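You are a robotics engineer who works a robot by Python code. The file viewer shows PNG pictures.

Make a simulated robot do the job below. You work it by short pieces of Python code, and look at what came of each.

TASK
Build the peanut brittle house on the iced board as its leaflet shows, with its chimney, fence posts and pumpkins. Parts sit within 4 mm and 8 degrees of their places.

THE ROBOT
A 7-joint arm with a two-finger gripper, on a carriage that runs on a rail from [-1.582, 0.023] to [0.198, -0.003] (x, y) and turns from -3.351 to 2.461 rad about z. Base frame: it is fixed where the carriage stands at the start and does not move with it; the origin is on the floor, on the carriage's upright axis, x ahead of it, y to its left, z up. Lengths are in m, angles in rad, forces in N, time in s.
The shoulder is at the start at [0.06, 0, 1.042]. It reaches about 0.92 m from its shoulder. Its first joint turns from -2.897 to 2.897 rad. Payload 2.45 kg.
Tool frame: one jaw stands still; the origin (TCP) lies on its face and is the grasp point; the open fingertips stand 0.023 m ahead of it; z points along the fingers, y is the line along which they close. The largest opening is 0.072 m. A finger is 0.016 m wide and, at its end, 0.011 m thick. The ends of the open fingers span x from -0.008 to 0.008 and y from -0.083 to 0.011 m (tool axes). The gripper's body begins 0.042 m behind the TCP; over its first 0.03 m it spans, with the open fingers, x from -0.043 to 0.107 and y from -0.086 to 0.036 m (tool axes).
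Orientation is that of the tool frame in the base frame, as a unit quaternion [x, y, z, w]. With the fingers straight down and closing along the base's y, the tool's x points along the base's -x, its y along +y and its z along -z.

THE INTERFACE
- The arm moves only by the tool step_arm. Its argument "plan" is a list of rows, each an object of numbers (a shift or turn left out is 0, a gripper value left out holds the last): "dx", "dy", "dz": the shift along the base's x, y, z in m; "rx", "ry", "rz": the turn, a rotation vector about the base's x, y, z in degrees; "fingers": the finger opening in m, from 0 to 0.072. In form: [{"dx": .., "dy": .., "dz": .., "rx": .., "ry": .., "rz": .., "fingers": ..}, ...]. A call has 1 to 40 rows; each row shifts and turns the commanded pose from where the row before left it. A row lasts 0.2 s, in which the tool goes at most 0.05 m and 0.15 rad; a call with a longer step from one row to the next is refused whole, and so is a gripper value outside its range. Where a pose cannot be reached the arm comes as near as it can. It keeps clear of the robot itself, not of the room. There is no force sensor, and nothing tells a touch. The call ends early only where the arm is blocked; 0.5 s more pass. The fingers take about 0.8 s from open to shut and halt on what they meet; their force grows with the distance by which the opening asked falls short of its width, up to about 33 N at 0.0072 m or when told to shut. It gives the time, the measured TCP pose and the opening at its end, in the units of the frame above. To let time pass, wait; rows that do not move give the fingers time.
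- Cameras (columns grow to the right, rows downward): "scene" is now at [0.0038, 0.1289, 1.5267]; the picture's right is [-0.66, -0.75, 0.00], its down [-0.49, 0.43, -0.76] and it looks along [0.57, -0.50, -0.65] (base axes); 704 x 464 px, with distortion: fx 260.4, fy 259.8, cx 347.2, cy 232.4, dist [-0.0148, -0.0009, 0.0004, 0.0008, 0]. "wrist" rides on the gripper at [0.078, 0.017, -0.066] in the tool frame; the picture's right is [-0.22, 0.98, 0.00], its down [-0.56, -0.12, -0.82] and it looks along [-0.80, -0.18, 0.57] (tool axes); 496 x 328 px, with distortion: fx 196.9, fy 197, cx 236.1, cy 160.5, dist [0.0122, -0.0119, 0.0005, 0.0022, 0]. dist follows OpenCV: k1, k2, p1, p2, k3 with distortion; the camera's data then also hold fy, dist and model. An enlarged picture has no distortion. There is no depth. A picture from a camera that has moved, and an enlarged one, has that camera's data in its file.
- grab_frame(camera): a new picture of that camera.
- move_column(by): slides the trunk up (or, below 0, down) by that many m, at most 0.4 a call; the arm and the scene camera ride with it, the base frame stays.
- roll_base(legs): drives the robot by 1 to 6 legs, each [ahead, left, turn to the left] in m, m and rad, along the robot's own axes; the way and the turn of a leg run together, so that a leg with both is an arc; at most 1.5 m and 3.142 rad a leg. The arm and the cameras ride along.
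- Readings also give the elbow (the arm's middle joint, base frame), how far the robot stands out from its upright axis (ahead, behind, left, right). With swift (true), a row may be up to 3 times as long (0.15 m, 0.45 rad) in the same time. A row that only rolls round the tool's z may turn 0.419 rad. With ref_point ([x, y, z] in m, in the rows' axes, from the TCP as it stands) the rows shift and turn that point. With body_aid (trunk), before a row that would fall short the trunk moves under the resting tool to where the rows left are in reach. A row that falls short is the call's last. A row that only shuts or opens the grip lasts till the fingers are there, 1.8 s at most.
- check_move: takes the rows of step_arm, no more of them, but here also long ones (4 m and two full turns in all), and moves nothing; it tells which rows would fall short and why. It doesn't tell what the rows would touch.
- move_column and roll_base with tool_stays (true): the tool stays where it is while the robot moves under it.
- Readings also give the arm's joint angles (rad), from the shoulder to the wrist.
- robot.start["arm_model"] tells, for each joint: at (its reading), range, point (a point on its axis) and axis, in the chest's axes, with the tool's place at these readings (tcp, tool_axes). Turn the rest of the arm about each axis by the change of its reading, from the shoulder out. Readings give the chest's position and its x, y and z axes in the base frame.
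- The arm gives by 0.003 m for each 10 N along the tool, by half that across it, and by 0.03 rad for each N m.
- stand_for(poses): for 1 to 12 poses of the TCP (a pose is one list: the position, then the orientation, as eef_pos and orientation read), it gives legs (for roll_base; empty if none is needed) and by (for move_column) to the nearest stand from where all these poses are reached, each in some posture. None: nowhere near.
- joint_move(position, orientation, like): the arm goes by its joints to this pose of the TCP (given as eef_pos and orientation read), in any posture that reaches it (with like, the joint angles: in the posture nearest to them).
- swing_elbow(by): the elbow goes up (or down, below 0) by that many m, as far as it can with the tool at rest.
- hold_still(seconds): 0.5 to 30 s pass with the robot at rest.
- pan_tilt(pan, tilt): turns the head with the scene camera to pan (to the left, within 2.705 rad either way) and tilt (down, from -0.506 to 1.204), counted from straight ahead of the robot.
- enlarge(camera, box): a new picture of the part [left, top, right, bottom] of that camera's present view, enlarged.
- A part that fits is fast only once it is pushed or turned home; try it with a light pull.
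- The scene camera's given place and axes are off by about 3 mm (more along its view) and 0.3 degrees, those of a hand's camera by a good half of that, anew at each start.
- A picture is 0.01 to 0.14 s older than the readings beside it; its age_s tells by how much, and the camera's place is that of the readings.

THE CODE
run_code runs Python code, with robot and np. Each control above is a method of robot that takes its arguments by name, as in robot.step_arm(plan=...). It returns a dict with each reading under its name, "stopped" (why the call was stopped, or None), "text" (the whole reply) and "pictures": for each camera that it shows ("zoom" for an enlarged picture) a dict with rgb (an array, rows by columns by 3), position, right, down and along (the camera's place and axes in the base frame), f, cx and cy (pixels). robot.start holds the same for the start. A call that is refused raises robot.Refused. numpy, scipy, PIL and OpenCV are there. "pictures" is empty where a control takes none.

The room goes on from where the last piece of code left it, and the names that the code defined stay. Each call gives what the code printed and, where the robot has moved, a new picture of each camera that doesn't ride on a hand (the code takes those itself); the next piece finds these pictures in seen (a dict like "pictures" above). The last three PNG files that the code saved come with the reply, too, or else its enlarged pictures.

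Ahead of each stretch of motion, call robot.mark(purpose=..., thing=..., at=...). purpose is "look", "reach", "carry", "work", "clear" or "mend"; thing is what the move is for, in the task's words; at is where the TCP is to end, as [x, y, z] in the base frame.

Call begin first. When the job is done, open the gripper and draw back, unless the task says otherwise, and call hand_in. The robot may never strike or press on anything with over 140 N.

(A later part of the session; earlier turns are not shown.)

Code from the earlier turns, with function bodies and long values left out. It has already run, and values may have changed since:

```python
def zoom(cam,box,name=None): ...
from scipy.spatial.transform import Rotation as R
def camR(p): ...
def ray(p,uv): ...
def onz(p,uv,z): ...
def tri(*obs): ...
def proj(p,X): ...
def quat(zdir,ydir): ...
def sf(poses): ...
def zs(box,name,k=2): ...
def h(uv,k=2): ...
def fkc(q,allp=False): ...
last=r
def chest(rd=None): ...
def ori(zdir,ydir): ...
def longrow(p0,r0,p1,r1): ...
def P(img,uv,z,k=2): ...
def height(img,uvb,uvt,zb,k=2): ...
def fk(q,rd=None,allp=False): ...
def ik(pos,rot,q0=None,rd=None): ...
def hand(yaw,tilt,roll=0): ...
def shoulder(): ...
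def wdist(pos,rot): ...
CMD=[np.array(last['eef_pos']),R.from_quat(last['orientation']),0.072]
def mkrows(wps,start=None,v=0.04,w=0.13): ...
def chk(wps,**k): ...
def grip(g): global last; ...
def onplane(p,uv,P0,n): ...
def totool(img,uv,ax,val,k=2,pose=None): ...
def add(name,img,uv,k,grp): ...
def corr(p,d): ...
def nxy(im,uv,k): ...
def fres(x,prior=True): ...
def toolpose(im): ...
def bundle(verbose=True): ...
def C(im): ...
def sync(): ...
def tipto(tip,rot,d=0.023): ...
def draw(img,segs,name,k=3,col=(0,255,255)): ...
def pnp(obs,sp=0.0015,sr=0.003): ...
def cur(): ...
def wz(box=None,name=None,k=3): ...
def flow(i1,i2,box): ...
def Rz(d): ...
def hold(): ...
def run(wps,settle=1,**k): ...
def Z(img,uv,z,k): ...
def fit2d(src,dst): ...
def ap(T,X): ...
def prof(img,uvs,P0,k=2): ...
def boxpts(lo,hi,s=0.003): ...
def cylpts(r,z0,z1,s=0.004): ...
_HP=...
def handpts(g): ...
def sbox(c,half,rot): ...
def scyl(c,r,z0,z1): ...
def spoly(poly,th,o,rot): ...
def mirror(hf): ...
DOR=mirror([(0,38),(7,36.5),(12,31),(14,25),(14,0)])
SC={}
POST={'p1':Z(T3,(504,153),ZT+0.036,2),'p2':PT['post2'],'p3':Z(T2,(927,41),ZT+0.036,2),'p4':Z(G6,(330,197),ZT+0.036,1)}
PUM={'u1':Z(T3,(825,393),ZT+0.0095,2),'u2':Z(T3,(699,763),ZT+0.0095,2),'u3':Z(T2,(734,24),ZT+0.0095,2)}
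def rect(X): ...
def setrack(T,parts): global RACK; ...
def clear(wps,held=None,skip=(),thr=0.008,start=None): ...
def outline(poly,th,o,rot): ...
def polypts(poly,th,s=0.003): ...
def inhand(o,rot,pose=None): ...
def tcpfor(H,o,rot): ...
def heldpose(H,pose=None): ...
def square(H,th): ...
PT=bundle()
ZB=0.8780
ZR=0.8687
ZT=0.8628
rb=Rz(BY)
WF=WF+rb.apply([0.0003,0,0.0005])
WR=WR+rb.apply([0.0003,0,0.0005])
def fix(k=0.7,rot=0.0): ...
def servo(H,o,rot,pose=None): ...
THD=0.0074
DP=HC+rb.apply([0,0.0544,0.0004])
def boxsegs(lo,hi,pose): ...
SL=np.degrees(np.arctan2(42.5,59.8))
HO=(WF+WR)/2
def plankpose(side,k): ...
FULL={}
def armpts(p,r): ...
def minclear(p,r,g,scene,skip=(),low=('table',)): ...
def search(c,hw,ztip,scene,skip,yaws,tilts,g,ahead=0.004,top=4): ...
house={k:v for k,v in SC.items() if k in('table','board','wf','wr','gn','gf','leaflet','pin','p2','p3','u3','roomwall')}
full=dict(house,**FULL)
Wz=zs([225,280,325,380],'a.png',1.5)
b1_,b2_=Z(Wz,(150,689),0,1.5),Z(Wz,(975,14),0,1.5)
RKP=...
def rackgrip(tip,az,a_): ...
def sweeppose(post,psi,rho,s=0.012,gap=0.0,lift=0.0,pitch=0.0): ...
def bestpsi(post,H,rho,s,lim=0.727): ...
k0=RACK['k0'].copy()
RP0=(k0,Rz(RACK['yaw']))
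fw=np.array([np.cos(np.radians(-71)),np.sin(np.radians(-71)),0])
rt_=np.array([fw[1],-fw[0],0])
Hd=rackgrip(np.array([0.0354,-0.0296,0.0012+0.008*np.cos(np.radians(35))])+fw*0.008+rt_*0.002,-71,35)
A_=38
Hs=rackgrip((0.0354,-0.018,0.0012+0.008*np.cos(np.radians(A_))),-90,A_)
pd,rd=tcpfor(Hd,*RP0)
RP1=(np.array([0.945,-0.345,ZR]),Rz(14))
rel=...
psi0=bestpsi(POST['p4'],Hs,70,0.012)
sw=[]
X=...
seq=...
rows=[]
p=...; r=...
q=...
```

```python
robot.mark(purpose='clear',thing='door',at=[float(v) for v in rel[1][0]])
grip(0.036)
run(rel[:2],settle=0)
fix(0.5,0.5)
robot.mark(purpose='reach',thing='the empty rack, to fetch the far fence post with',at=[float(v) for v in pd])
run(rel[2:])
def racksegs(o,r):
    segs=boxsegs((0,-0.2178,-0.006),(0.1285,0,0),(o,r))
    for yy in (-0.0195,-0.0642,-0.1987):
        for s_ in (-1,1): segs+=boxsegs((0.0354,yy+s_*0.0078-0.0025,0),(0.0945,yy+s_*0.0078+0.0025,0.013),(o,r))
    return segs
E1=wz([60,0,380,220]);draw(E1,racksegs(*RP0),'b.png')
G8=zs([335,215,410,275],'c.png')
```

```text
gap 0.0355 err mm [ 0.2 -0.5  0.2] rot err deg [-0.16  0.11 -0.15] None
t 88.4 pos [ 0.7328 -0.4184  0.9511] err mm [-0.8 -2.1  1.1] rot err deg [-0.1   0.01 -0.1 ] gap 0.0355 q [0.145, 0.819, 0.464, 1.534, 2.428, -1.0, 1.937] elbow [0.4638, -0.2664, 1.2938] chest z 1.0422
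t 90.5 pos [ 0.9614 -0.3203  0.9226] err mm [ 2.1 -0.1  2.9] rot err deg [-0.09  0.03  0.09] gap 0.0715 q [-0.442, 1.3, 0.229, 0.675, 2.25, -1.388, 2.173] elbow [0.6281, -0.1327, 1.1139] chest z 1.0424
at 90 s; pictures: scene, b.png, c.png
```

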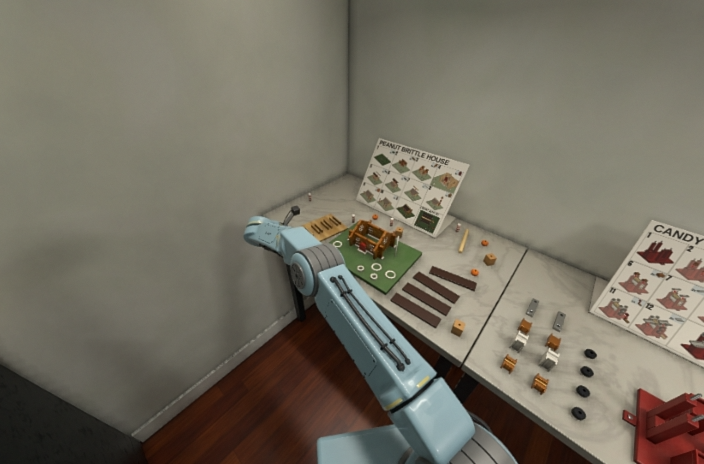

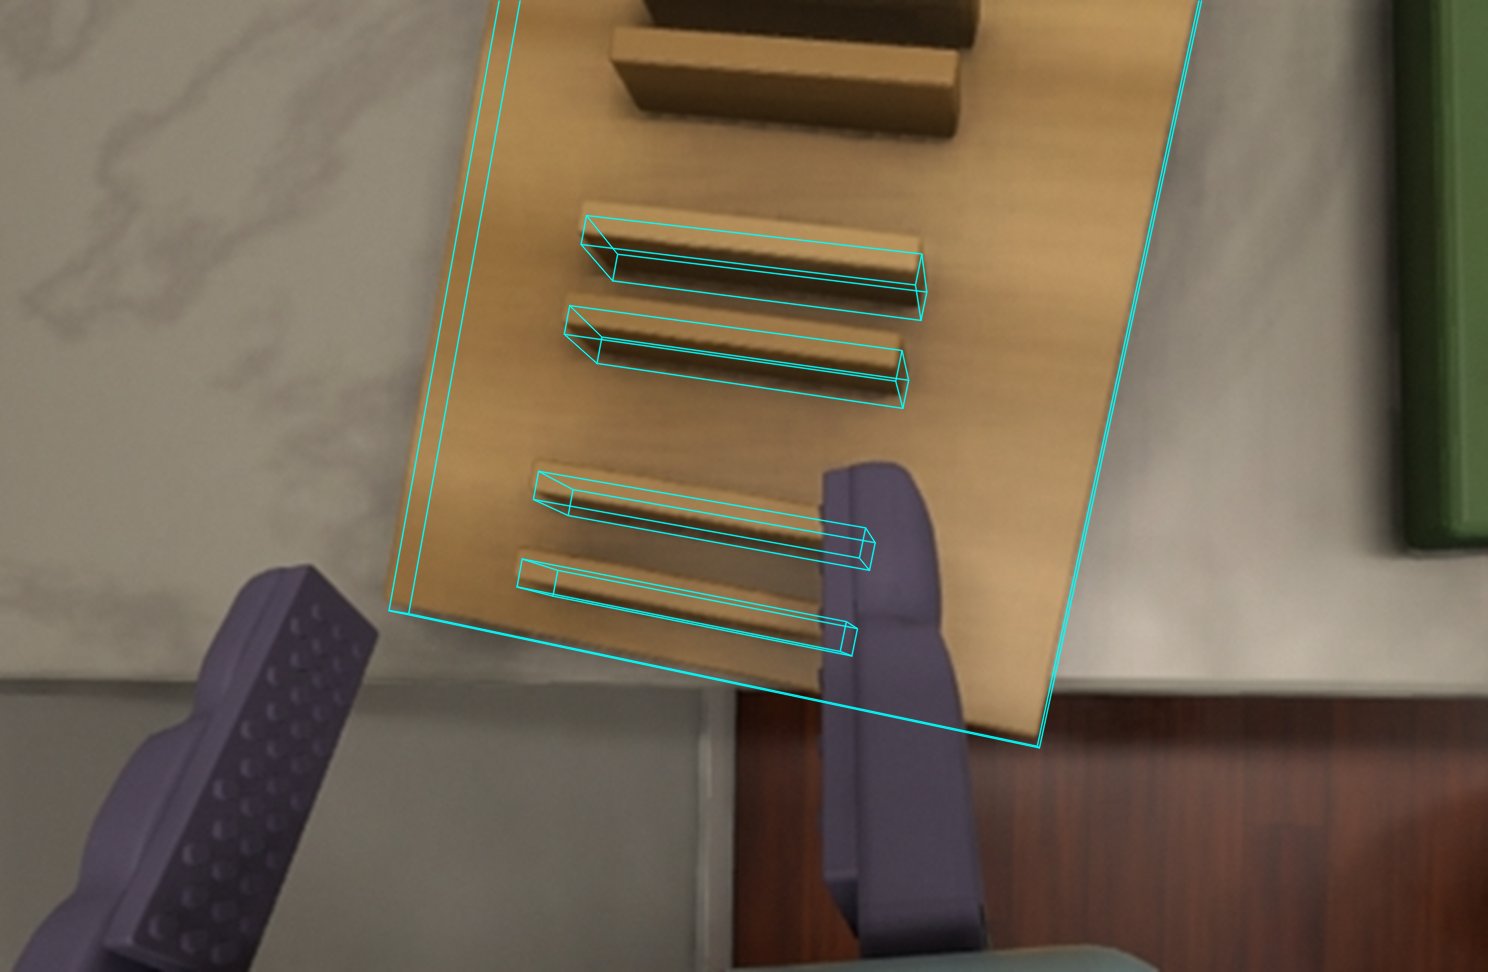

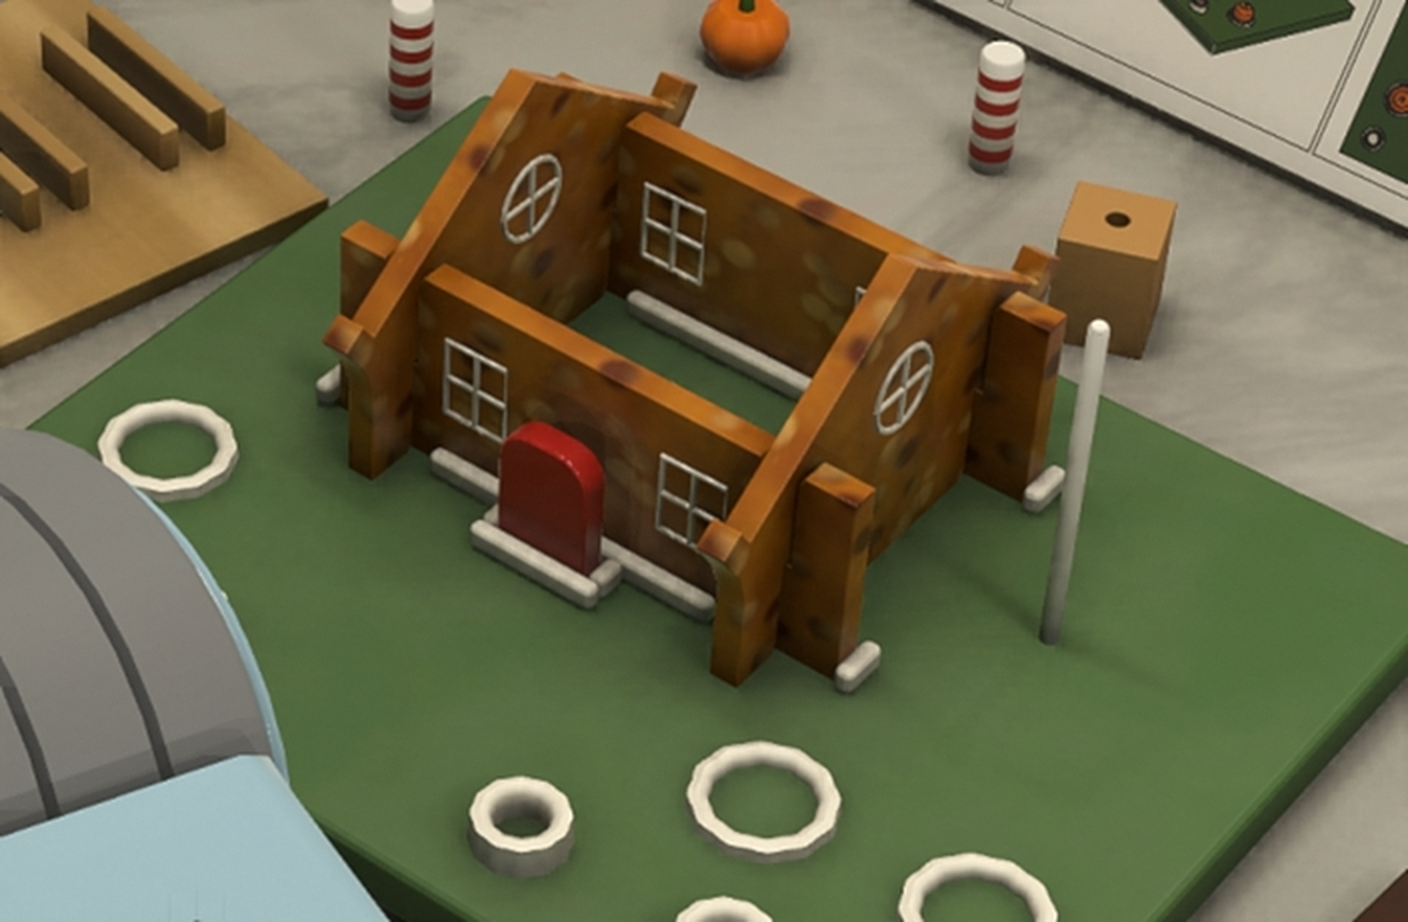

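```python
RP0=(RP0[0]+[0.0002,-0.0018,0],RP0[1]);pd,rd=tcpfor(Hd,*RP0)
fix(0.5,0.5)
run([(pd+[0,0,0.0008],rd,None,0.012)])
grip(0.055)
Hd2=inhand(*RP0)
E1=wz([60,0,380,220]);draw(E1,racksegs(*heldpose(Hd2)),'a.png')
for n in list(SC):
    if n=='rack' or n.startswith('rail_'): del SC[n]
p1,r1=servo(Hd2,*RP1)
robot.mark(purpose='carry',thing='the empty rack, to fetch the far fence post with',at=[float(v) for v in p1])
clear([(p1,r1)],(Hd2[1].apply(RKP)+Hd2[0],0.062))
run([(p1,r1,None,0.01)],w=0.07)
E1=wz([60,0,380,220]);draw(E1,racksegs(*heldpose(Hd2)),'b.png')
print(heldpose(Hd2)[0],heldpose(Hd2)[1].as_rotvec(degrees=True))
```

```text
t 91.4 pos [ 0.9598 -0.3334  0.89  ] err mm [ 0.3  0.6 -0.5] rot err deg [-0.02  0.03  0.11] gap 0.0715 q [-0.428, 1.36, 0.22, 0.642, 2.224, -1.346, 2.171] elbow [0.6313, -0.1375, 1.0925] chest z 1.0425
gap 0.0628 err mm [ 0.5  0.7 -0.5] rot err deg [-0.   -0.03  0.14] None
clearance [(('held', 'table'), (0.0004, '9/9')), (('fix', 'table'), (0.0079, '1/9')), (('mov', 'table'), (0.0079, '1/9'))]
t 93.8 pos [ 0.9774 -0.357   0.8898] err mm [-1.2 -0.1 -0.6] rot err deg [-0.25 -0.   -0.23] gap 0.0628 q [-0.33, 1.232, 0.204, 0.944, 1.822, -0.796, 1.99] elbow [0.6138, -0.1763, 1.1431] chest z 1.0424
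[ 0.9433 -0.3456  0.8686] [-0.259   0.0552 13.6256]
at 94 s; pictures: scene, a.png, b.png
```

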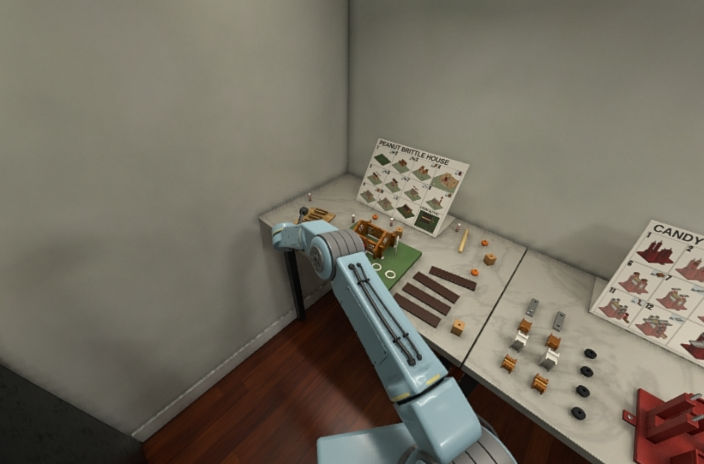

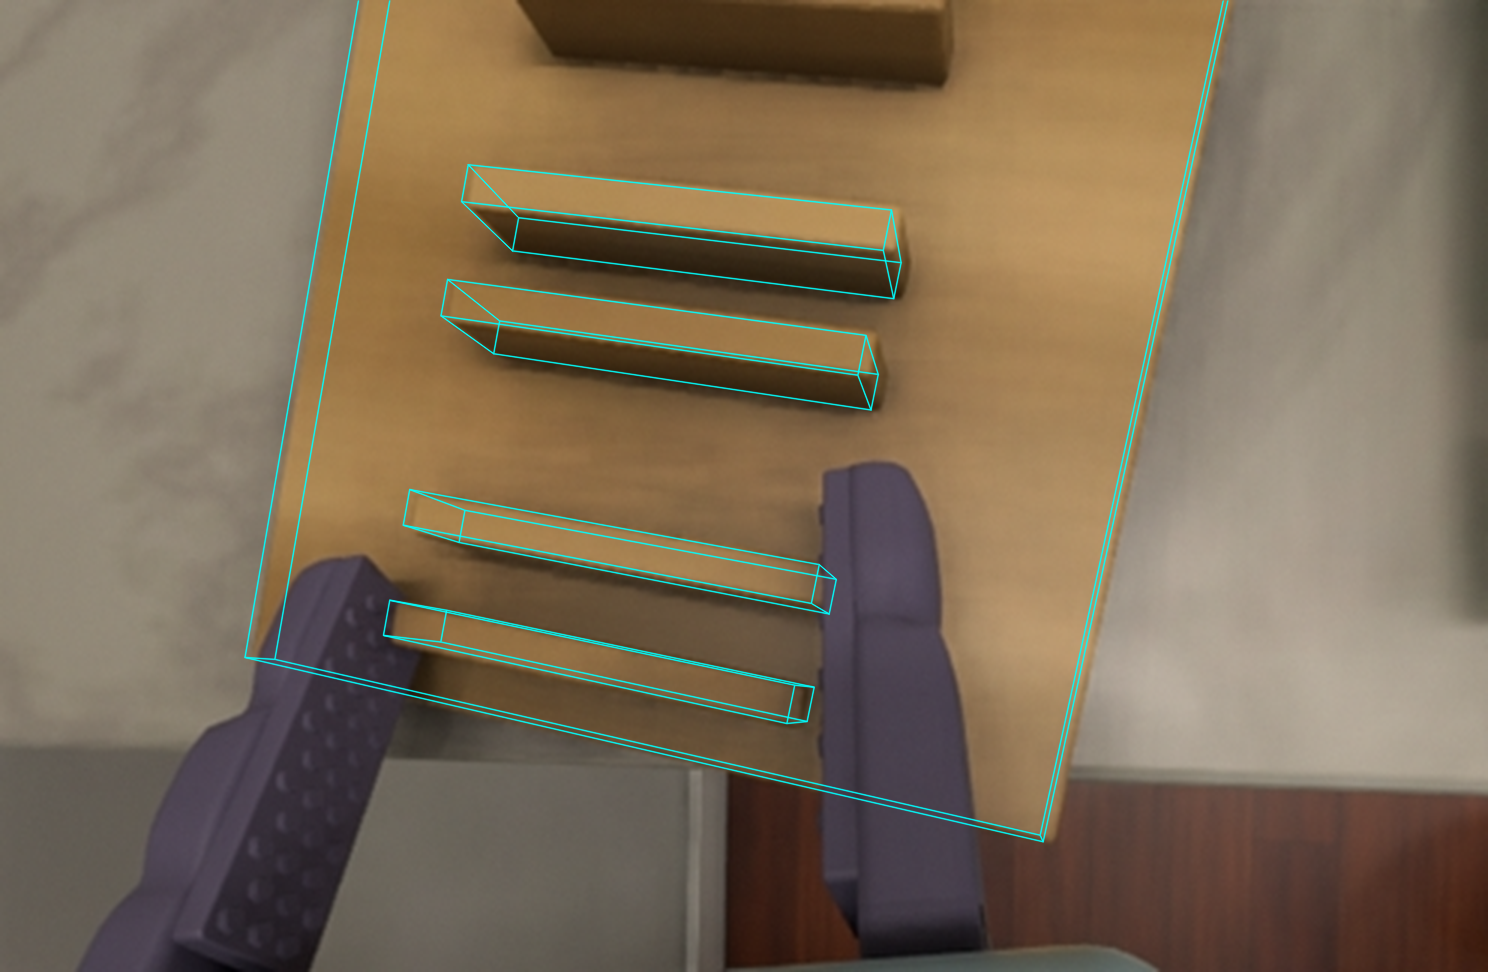

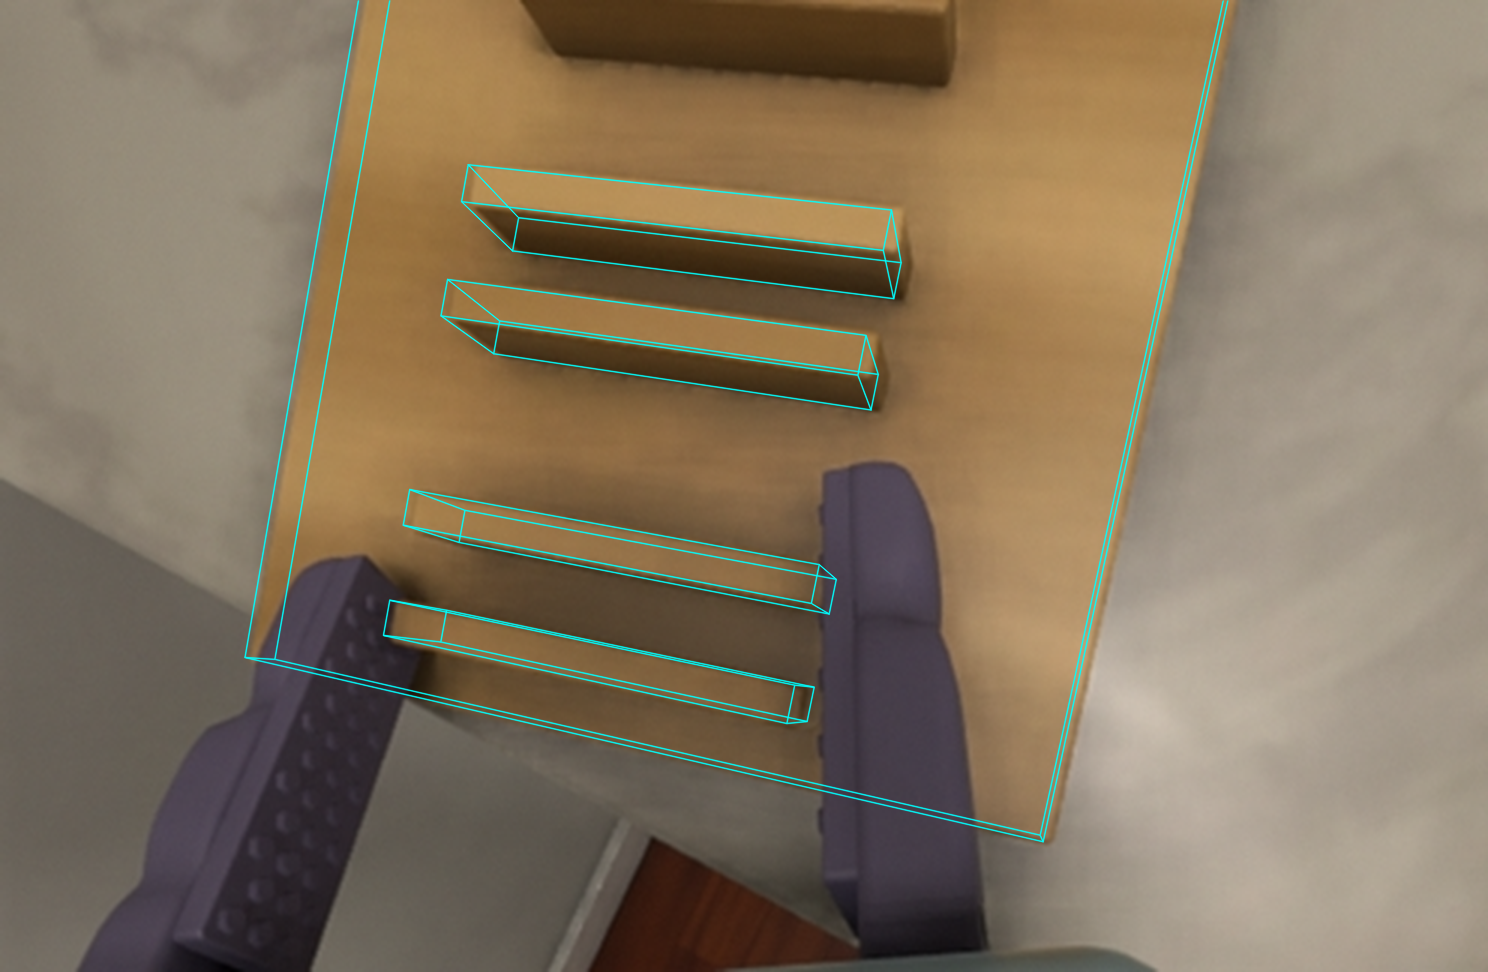

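```python
Hd2[0][1]+=0.0013
o,r=heldpose(Hd2);RP1=(np.r_[o[:2],ZR],Rz(r.as_rotvec(degrees=True)[2]))
robot.mark(purpose='reach',thing='the empty rack, to fetch the far fence post with',at=[float(v) for v in tcpfor(Hs,*RP1)[0]])
grip(0.072)
Hs_=[Hs[0]+np.array([0,-0.0012,0]),Hs[1]]
p1,r1=servo(Hs_,*RP1)
rm=R.from_rotvec(0.5*(r1*CMD[1].inv()).as_rotvec())*CMD[1]
pm=(CMD[0]+p1)/2+rm.apply([0,0.003,0])+[0,0,0.002]
run([(pm,rm),(p1,r1)],w=0.09)
E1=wz([60,0,380,220]);draw(E1,racksegs(*RP1),'a.png')
grip(0.0)
H=inhand(*RP1);print(H[0],Hs[0],(H[1]*Hs[1].inv()).as_rotvec(degrees=True))
E1=wz([60,0,380,220]);draw(E1,racksegs(*heldpose(Hs)),'b.png')
```

```text
gap 0.0721 err mm [-0.5 -0.3 -0.8] rot err deg [0.03 0.22 0.04] None
t 95.8 pos [ 0.9747 -0.3381  0.8891] err mm [-1.2 -0.3 -2. ] rot err deg [0.07 0.11 0.34] gap 0.0721 q [-0.401, 1.363, 0.267, 0.618, 2.19, -1.236, 2.021] elbow [0.6288, -0.1496, 1.0894] chest z 1.0424
gap 0.059 err mm [-1.1 -0.3 -1.6] rot err deg [0.04 0.04 0.34] None
[-0.0163  0.0337  0.0128] [-0.017   0.0354  0.0134] [-0.3133 -0.0894  0.0699]
at 97 s; pictures: scene, a.png, b.png
```

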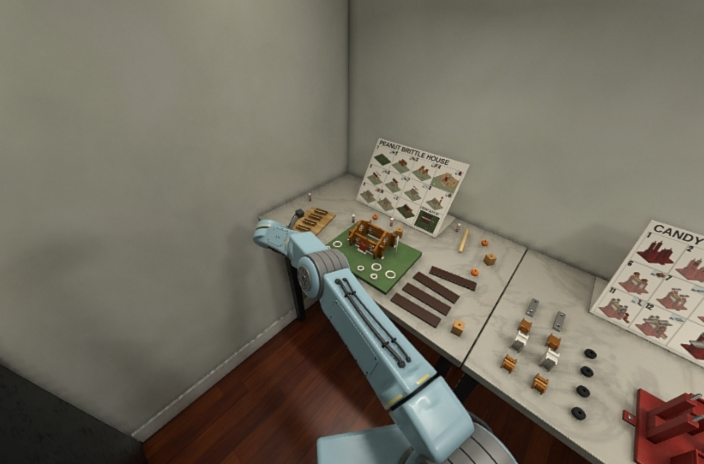

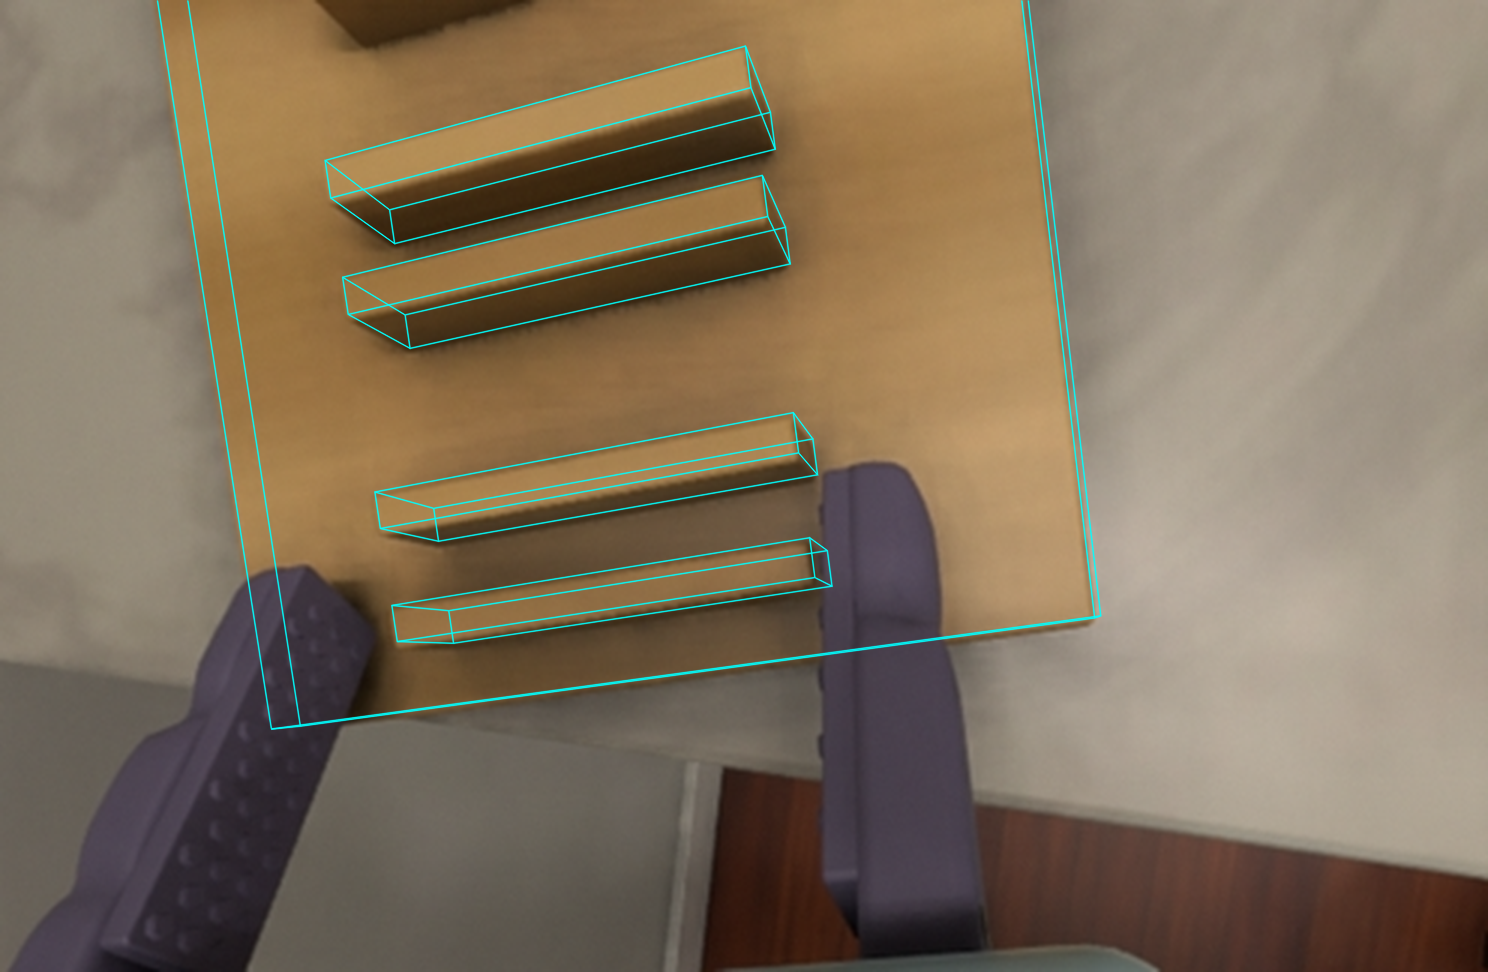

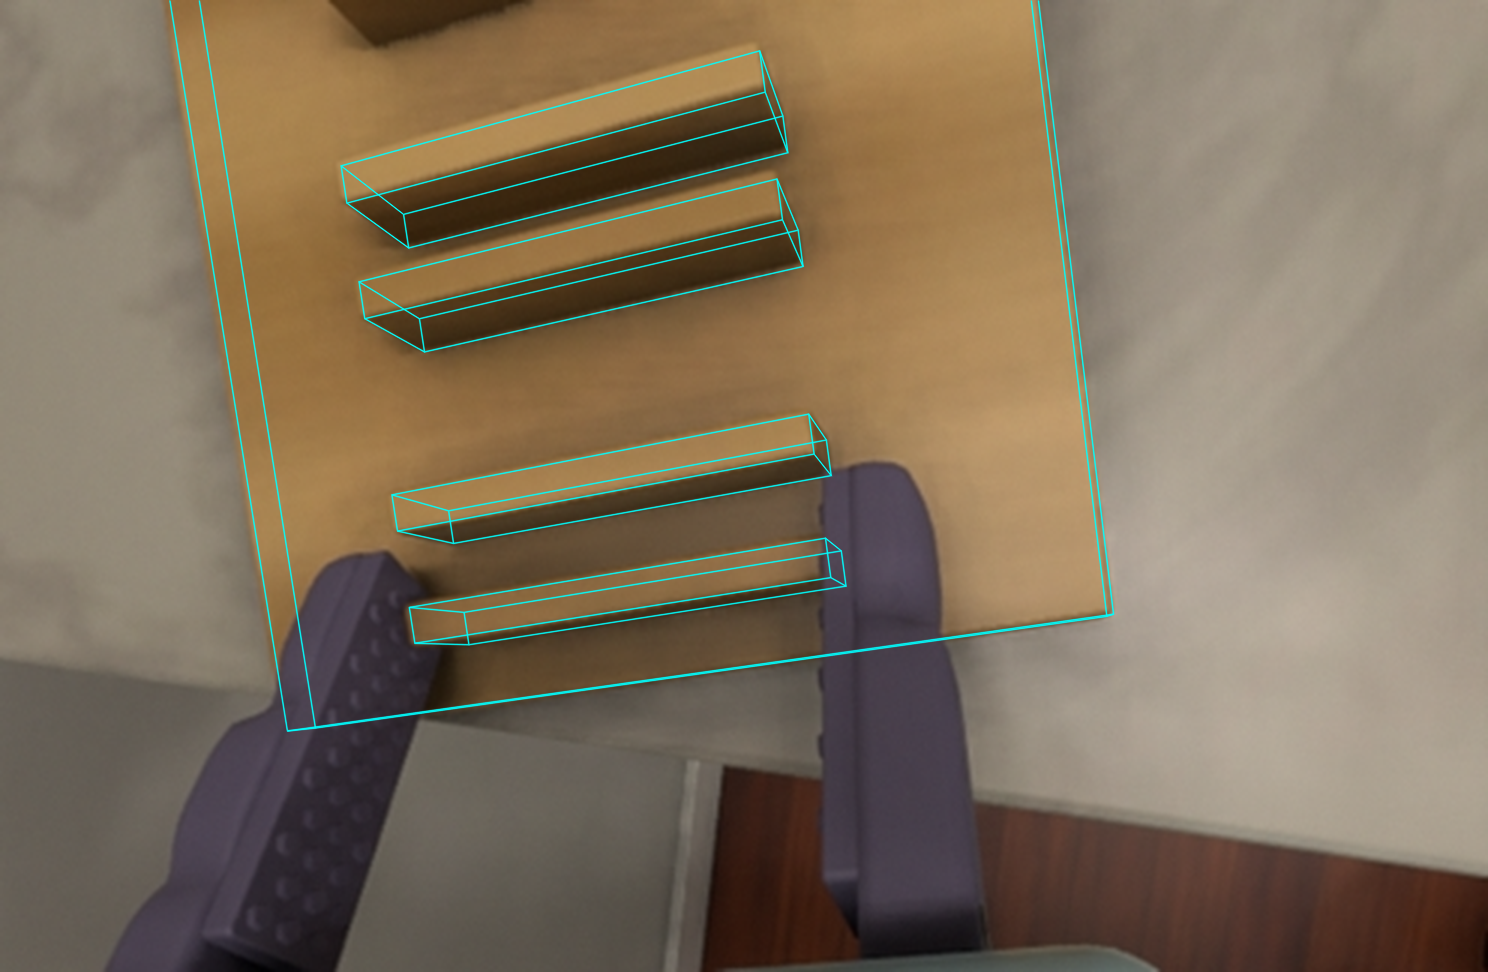

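```python
H=[Hs[0]+np.array([0.0005,-0.0003,-0.0002]),Hs[1]]
held=(H[1].apply(RKP)+H[0],0.059)
def cornerpose(cxy,psi,rho,lift):
    r=Rz(psi+90)*R.from_euler('y',-rho,degrees=True)
    return np.r_[cxy,ZT+lift]-r.apply([0,-0.2178,-0.006]),r
c0=RP1[0]+RP1[1].apply([0,-0.2178,0]);print(c0,RP1[1].as_rotvec(degrees=True))
wps=[]
for t in np.linspace(0,1,9)[1:]:
    cxy=c0[:2]+(np.array([1.135,-0.505])-c0[:2])*t
    wps.append(tcpfor(H,*cornerpose(cxy,-76.4+t*14.4,70*t,0.001+0.003*t))+(None,0.03))
fix(0.6,0.5)
clear(wps,held);chk(wps);print([round(wdist(w_[0],w_[1]),3) for w_ in wps])
robot.mark(purpose='work',thing='far fence post: sweep it into reach with the rack',at=[float(v) for v in wps[-1][0]])
run(wps,w=0.09)
o_,r_=heldpose(H);print(o_+r_.apply([0,-0.2178,-0.006]))
E1=wz([60,0,380,220]);draw(E1,racksegs(o_,r_),'b.png')
G8=zoom('scene',[270,175,345,235]);draw(G8,racksegs(o_,r_)+[[POST['p4']]],'c.png',2)
```

```text
[ 0.9935 -0.558   0.8687] [ 0.      0.     13.6256]
clearance [(('held', 'table'), (0.0004, '1/32'))]
16 rows; max wrist dist 0.7138 every row is in reach
[np.float64(0.708), np.float64(0.694), np.float64(0.682), np.float64(0.672), np.float64(0.665), np.float64(0.66), np.float64(0.658), np.float64(0.66)]
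t 100.9 pos [ 1.0218 -0.3202  0.9083] err mm [ 1.1 -1.4 -0.8] rot err deg [ 0.41  0.23 -0.14] gap 0.059 q [0.122, 1.688, 1.513, 1.129, 0.363, -0.897, 3.025] elbow [0.5445, -0.3063, 0.9854] chest z 1.0342
[ 1.1355 -0.5064  0.8642]
at 101 s; pictures: scene, b.png, c.png
```

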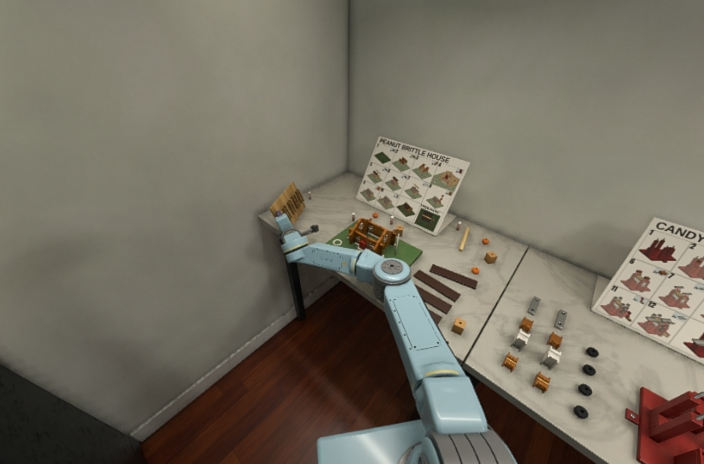

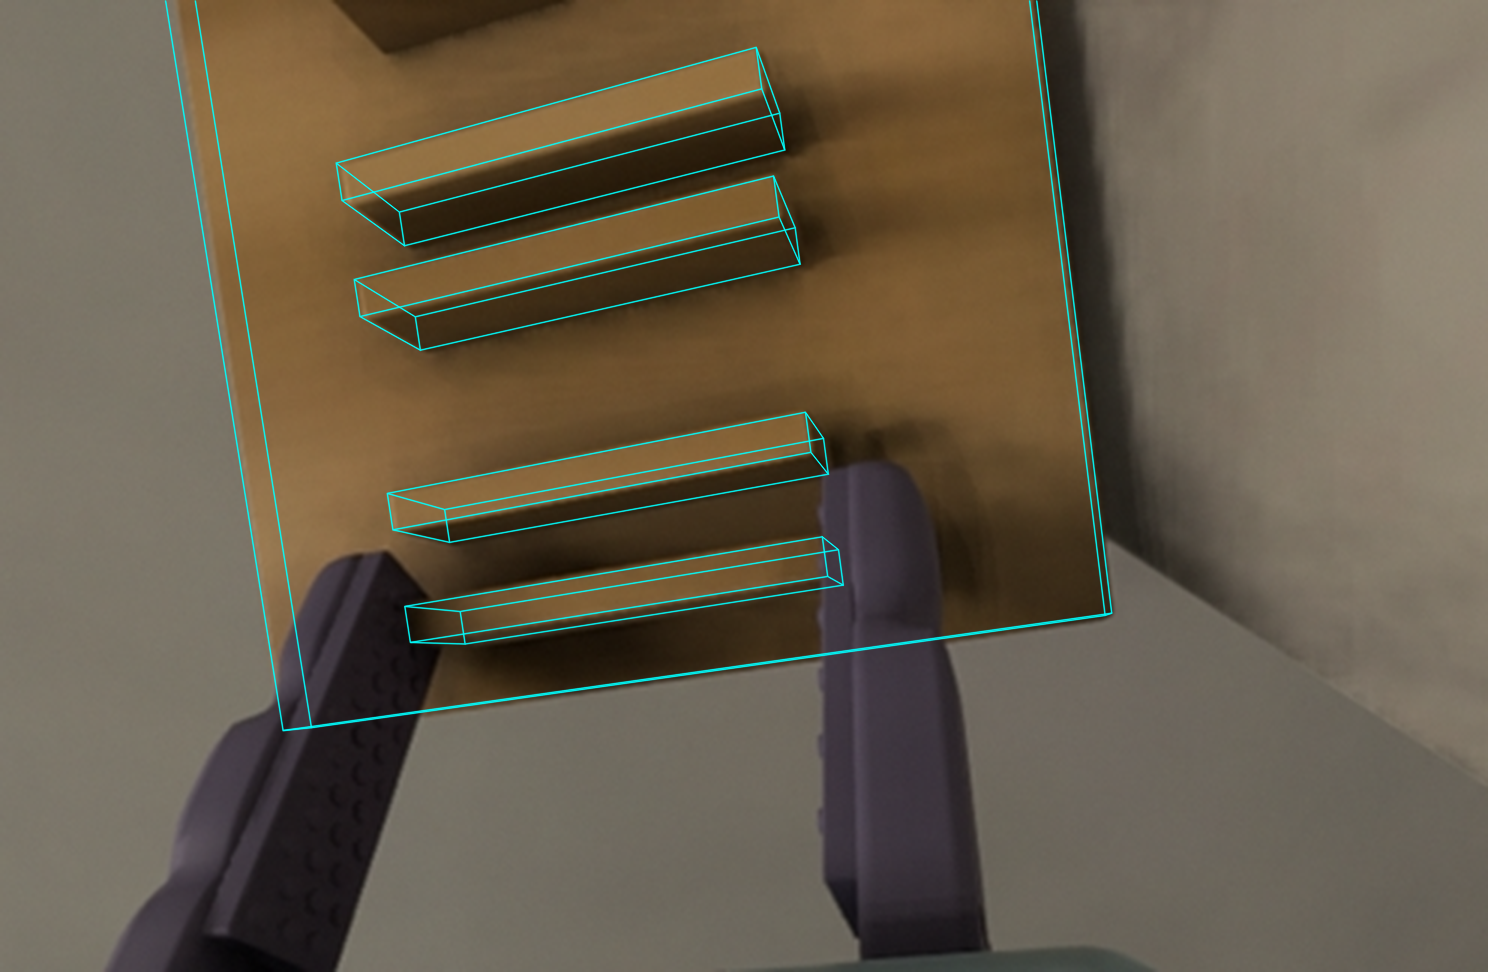

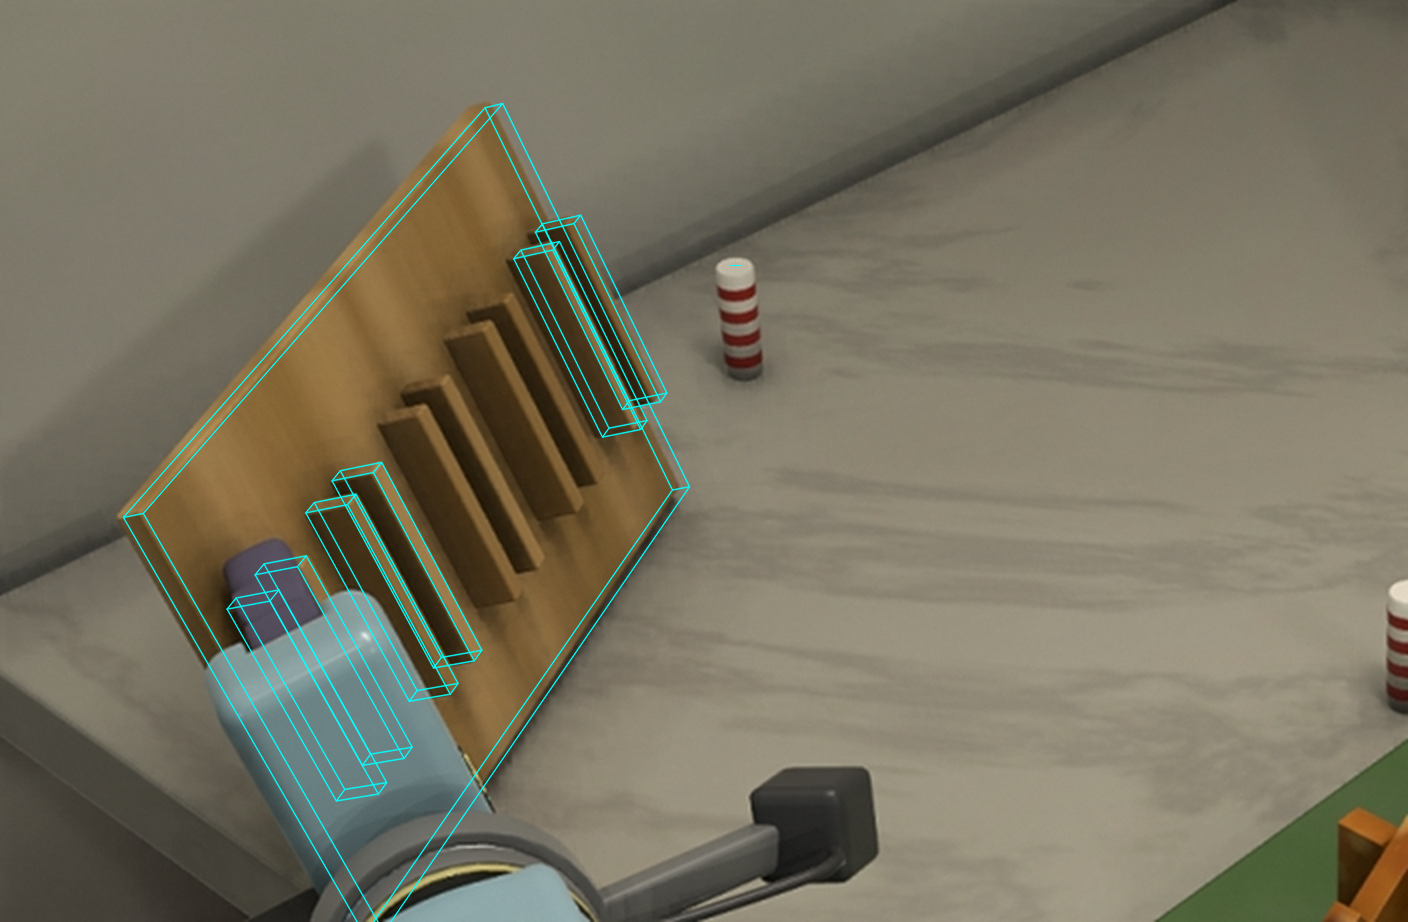

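```python
def slip(H,deg):
    piv=np.array([0,0,0.017]);d=R.from_euler('y',deg,degrees=True);return [d.apply(H[0]-piv)+piv,d*H[1]]
for dg in (-0.8,0.8):
    o_,r_=heldpose(slip(H,dg));print(dg,(proj(C(G8),[o_+r_.apply([0,-0.2178,0]),o_+r_.apply([0.1285,-0.2178,0])])+0.5)*2-0.5)
H=slip(H,-0.85);held=(H[1].apply(RKP)+H[0],0.059)
X=POST['p4'][:2].copy();S_=0.015
psi=bestpsi(X,H,70,S_);print(psi)
wps=[servo(H,*sweeppose(X,psi,70,s=-0.02,gap=0.014,lift=0.0025))+(None,0.02),servo(H,*sweeppose(X,psi,70,s=S_,gap=0.005,lift=0.0025))+(None,0.012)]
clear(wps,held,thr=0.015);chk(wps)
run(wps,w=0.09)
o_,r_=heldpose(H);print(o_+r_.apply([0,-0.2178,-0.006]))
G8=zoom('scene',[290,178,335,212]);draw(G8,racksegs(o_,r_)[:12]+[[POST['p4']]],'c.png',2)
```

```text
-0.8 [[680.6648 488.0877]
 [493.5177 105.3239]]
0.8 [[697.3331 484.4322]
 [510.8452 100.7713]]
-58.470408273484175
clearance [(('held', 'table'), (0.0032, '1/17')), (('held', 'p4'), (0.0053, '17/17')), (('held', 'roomwall'), (0.0125, '17/17'))]
7 rows; max wrist dist 0.7271 every row is in reach
t 102.8 pos [ 1.0687 -0.3919  0.9081] err mm [ 0.   0.7 -0.2] rot err deg [-0.14  0.02 -0.02] gap 0.059 q [-0.087, 1.717, 1.607, 0.456, 0.321, -0.307, 2.628] elbow [0.5892, -0.2384, 0.9846] chest z 1.0438
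[ 1.1947 -0.571   0.8681]
at 103 s; pictures: scene, c.png
```

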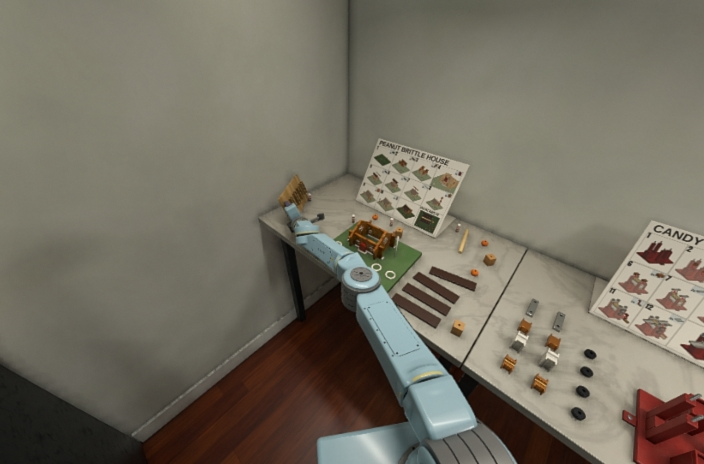

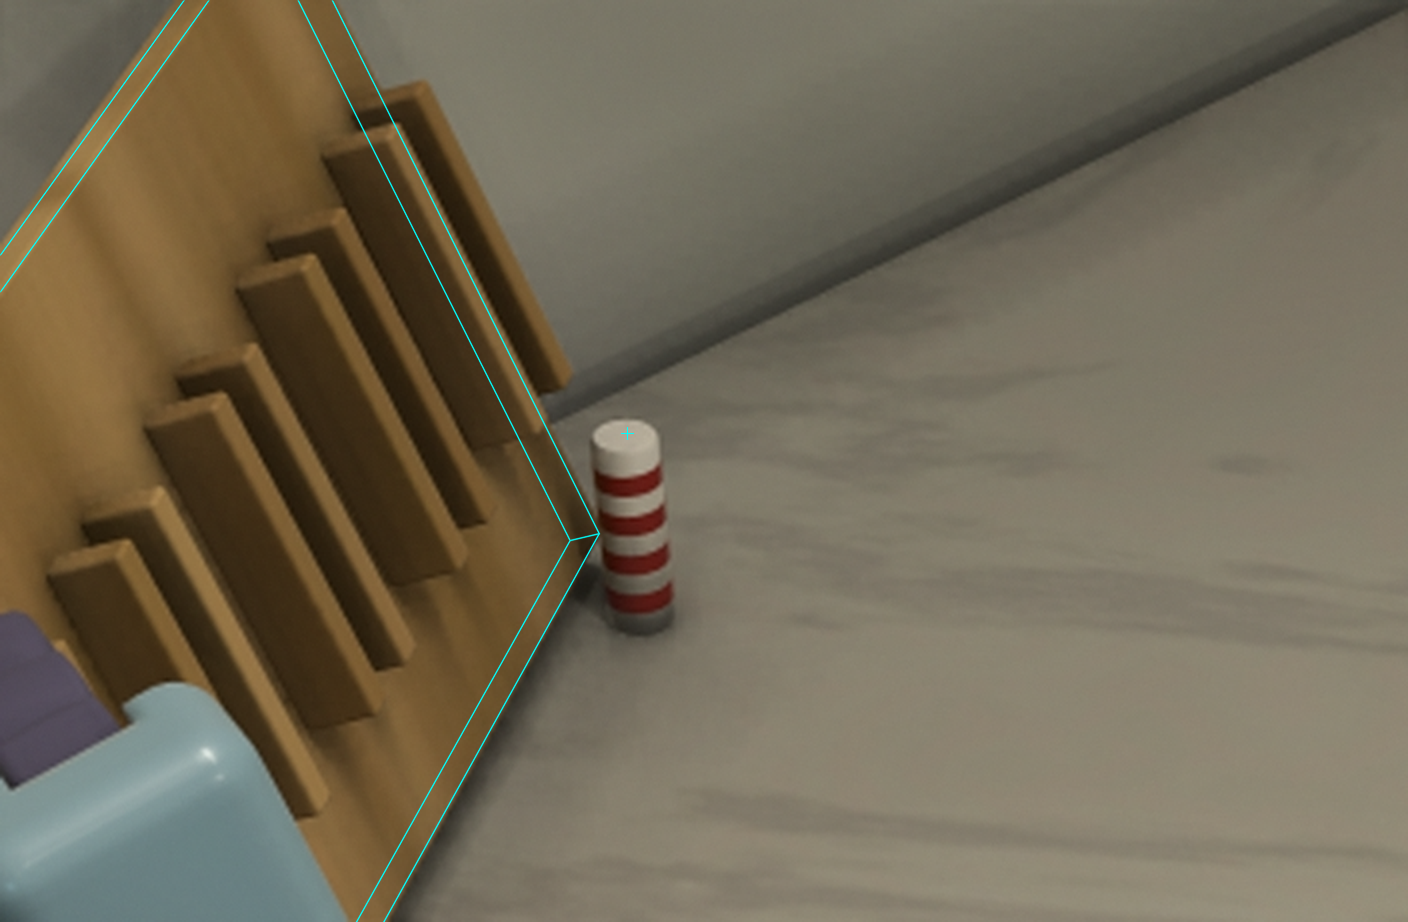

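```python
def sweep(X,dist,s0,s1,step=0.01,lift=0.0015,drag=0.27,lim=0.727):
    """push the post dist along the edge's normal; the contact slides from s0 to s1 on the edge"""
    X=np.array(X[:2],float);n=int(round(dist/step));wps=[];pose=cur()
    for i in range(n+1):
        s=s0+(s1-s0)*i/n;psi=bestpsi(X,H,70,s,lim)
        wps.append(servo(H,*sweeppose(X,psi,70,s=s,lift=lift),pose=pose)+(None,0.012))
        if i<n:
            uu=np.array([np.cos(np.radians(psi)),np.sin(np.radians(psi))])
            X=X+step*np.array([uu[1],-uu[0]])-uu*drag/(1-drag)*(s0-s1)/n
    return wps,X,psi
wps,Xe,psi=sweep(X,0.05,S_,S_);print(Xe,psi)
del SC['p4']
clear(wps,held,thr=0.015);chk(wps)
run(wps,w=0.09)
o_,r_=heldpose(H);print(o_+r_.apply([0,-0.2178,-0.006]))
G8=zoom('scene',[298,182,343,216]);draw(G8,racksegs(o_,r_)[:12]+[[np.r_[Xe,ZT+0.0367]]],'c.png',2)
```

```text
[ 1.1285 -0.592 ] -69.80920043411246
clearance [(('held', 'table'), (0.0013, '8/8')), (('held', 'roomwall'), (0.0142, '1/8'))]
6 rows; max wrist dist 0.7270 every row is in reach
t 104.6 pos [ 1.0572 -0.402   0.9058] err mm [ 0.1  0.4 -0.9] rot err deg [ 0.29 -0.1   0.35] gap 0.059 q [-0.099, 1.744, 1.716, 0.499, 0.227, -0.583, 2.803] elbow [0.5933, -0.2334, 0.9812] chest z 1.0437
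[ 1.1465 -0.6014  0.8623]
at 105 s; pictures: scene, c.png
```

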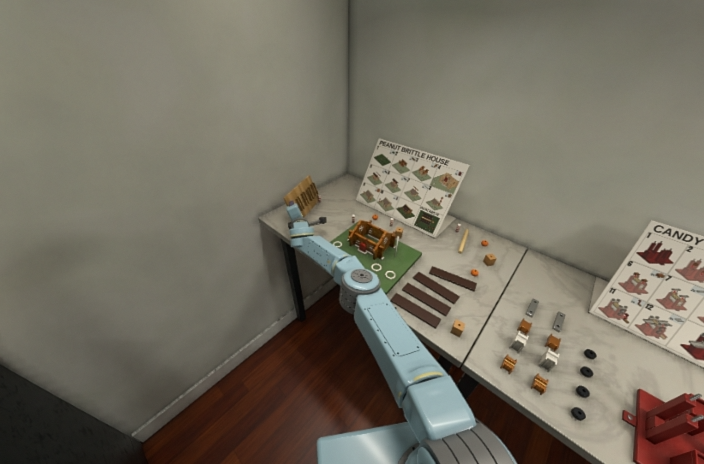

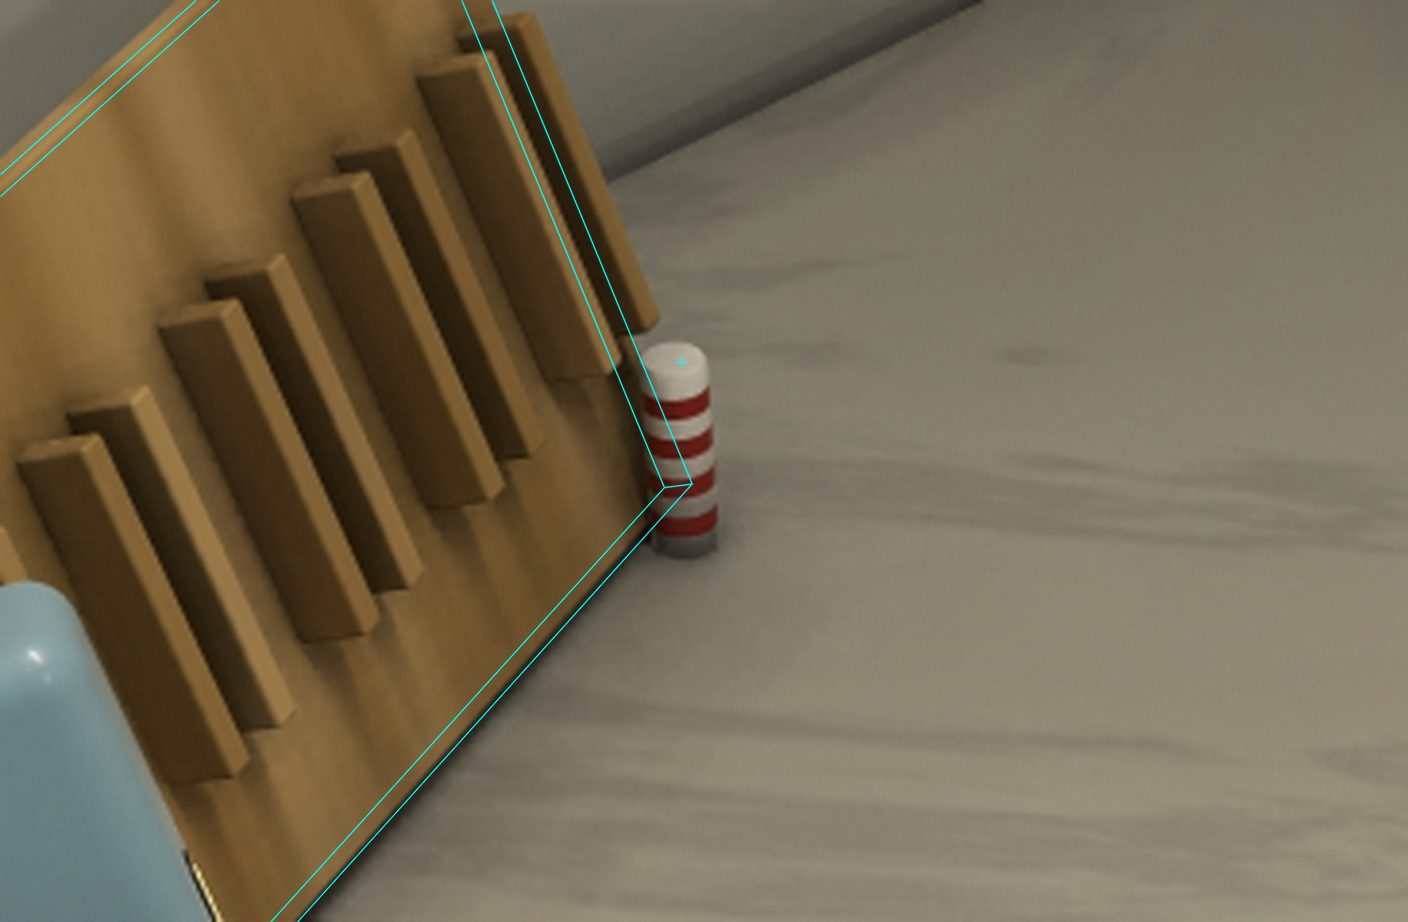

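```python
X=Z(G8,(674,358),ZT+0.0367,2)[:2];print(X)
wps,Xe,psi=sweep(X,0.05,0.05,0.014,lift=0.002);print(Xe,psi)
ps0=bestpsi(X,H,70,0.05);print(ps0)
wps=[servo(H,*sweeppose(X,(ps0-69.8)/2,70,s=0.03,gap=0.004,lift=0.003))+(None,0.02),servo(H,*sweeppose(X,ps0,70,s=0.05,gap=0.003,lift=0.003))+(None,0.02)]+wps
clear(wps,held,thr=0.015);chk(wps)
run(wps,w=0.09)
o_,r_=heldpose(H);print(o_+r_.apply([0,-0.2178,-0.006]))
G8=zoom('scene',[305,186,350,220]);draw(G8,racksegs(o_,r_)[:12]+[[np.r_[Xe,ZT+0.0367]]],'c.png',2)
```

```text
[ 1.1305 -0.592 ]
[ 1.0796 -0.5978] -81.06332998368612
-55.75658106762472
clearance [(('held', 'table'), (0.0022, '1/23')), (('wrist', 'f1'), (0.0065, '12/23')), (('wrist', 'pk1'), (0.011, '11/23')), (('wrist', 'gf'), (0.011, '11/23')), (('wrist', 'board'), (0.0116, '11/23'))]
11 rows; max wrist dist 0.7274 every row is in reach
t 107.4 pos [ 1.0471 -0.3962  0.908 ] err mm [0.6 0.4 0.1] rot err deg [ 0.04 -0.17  0.17] gap 0.059 q [-0.157, 1.768, 1.831, 0.496, 0.154, -0.874, 2.941] elbow [0.5995, -0.2151, 0.9728] chest z 1.0438
[ 1.0935 -0.61    0.8666]
at 107 s; pictures: scene, c.png
```

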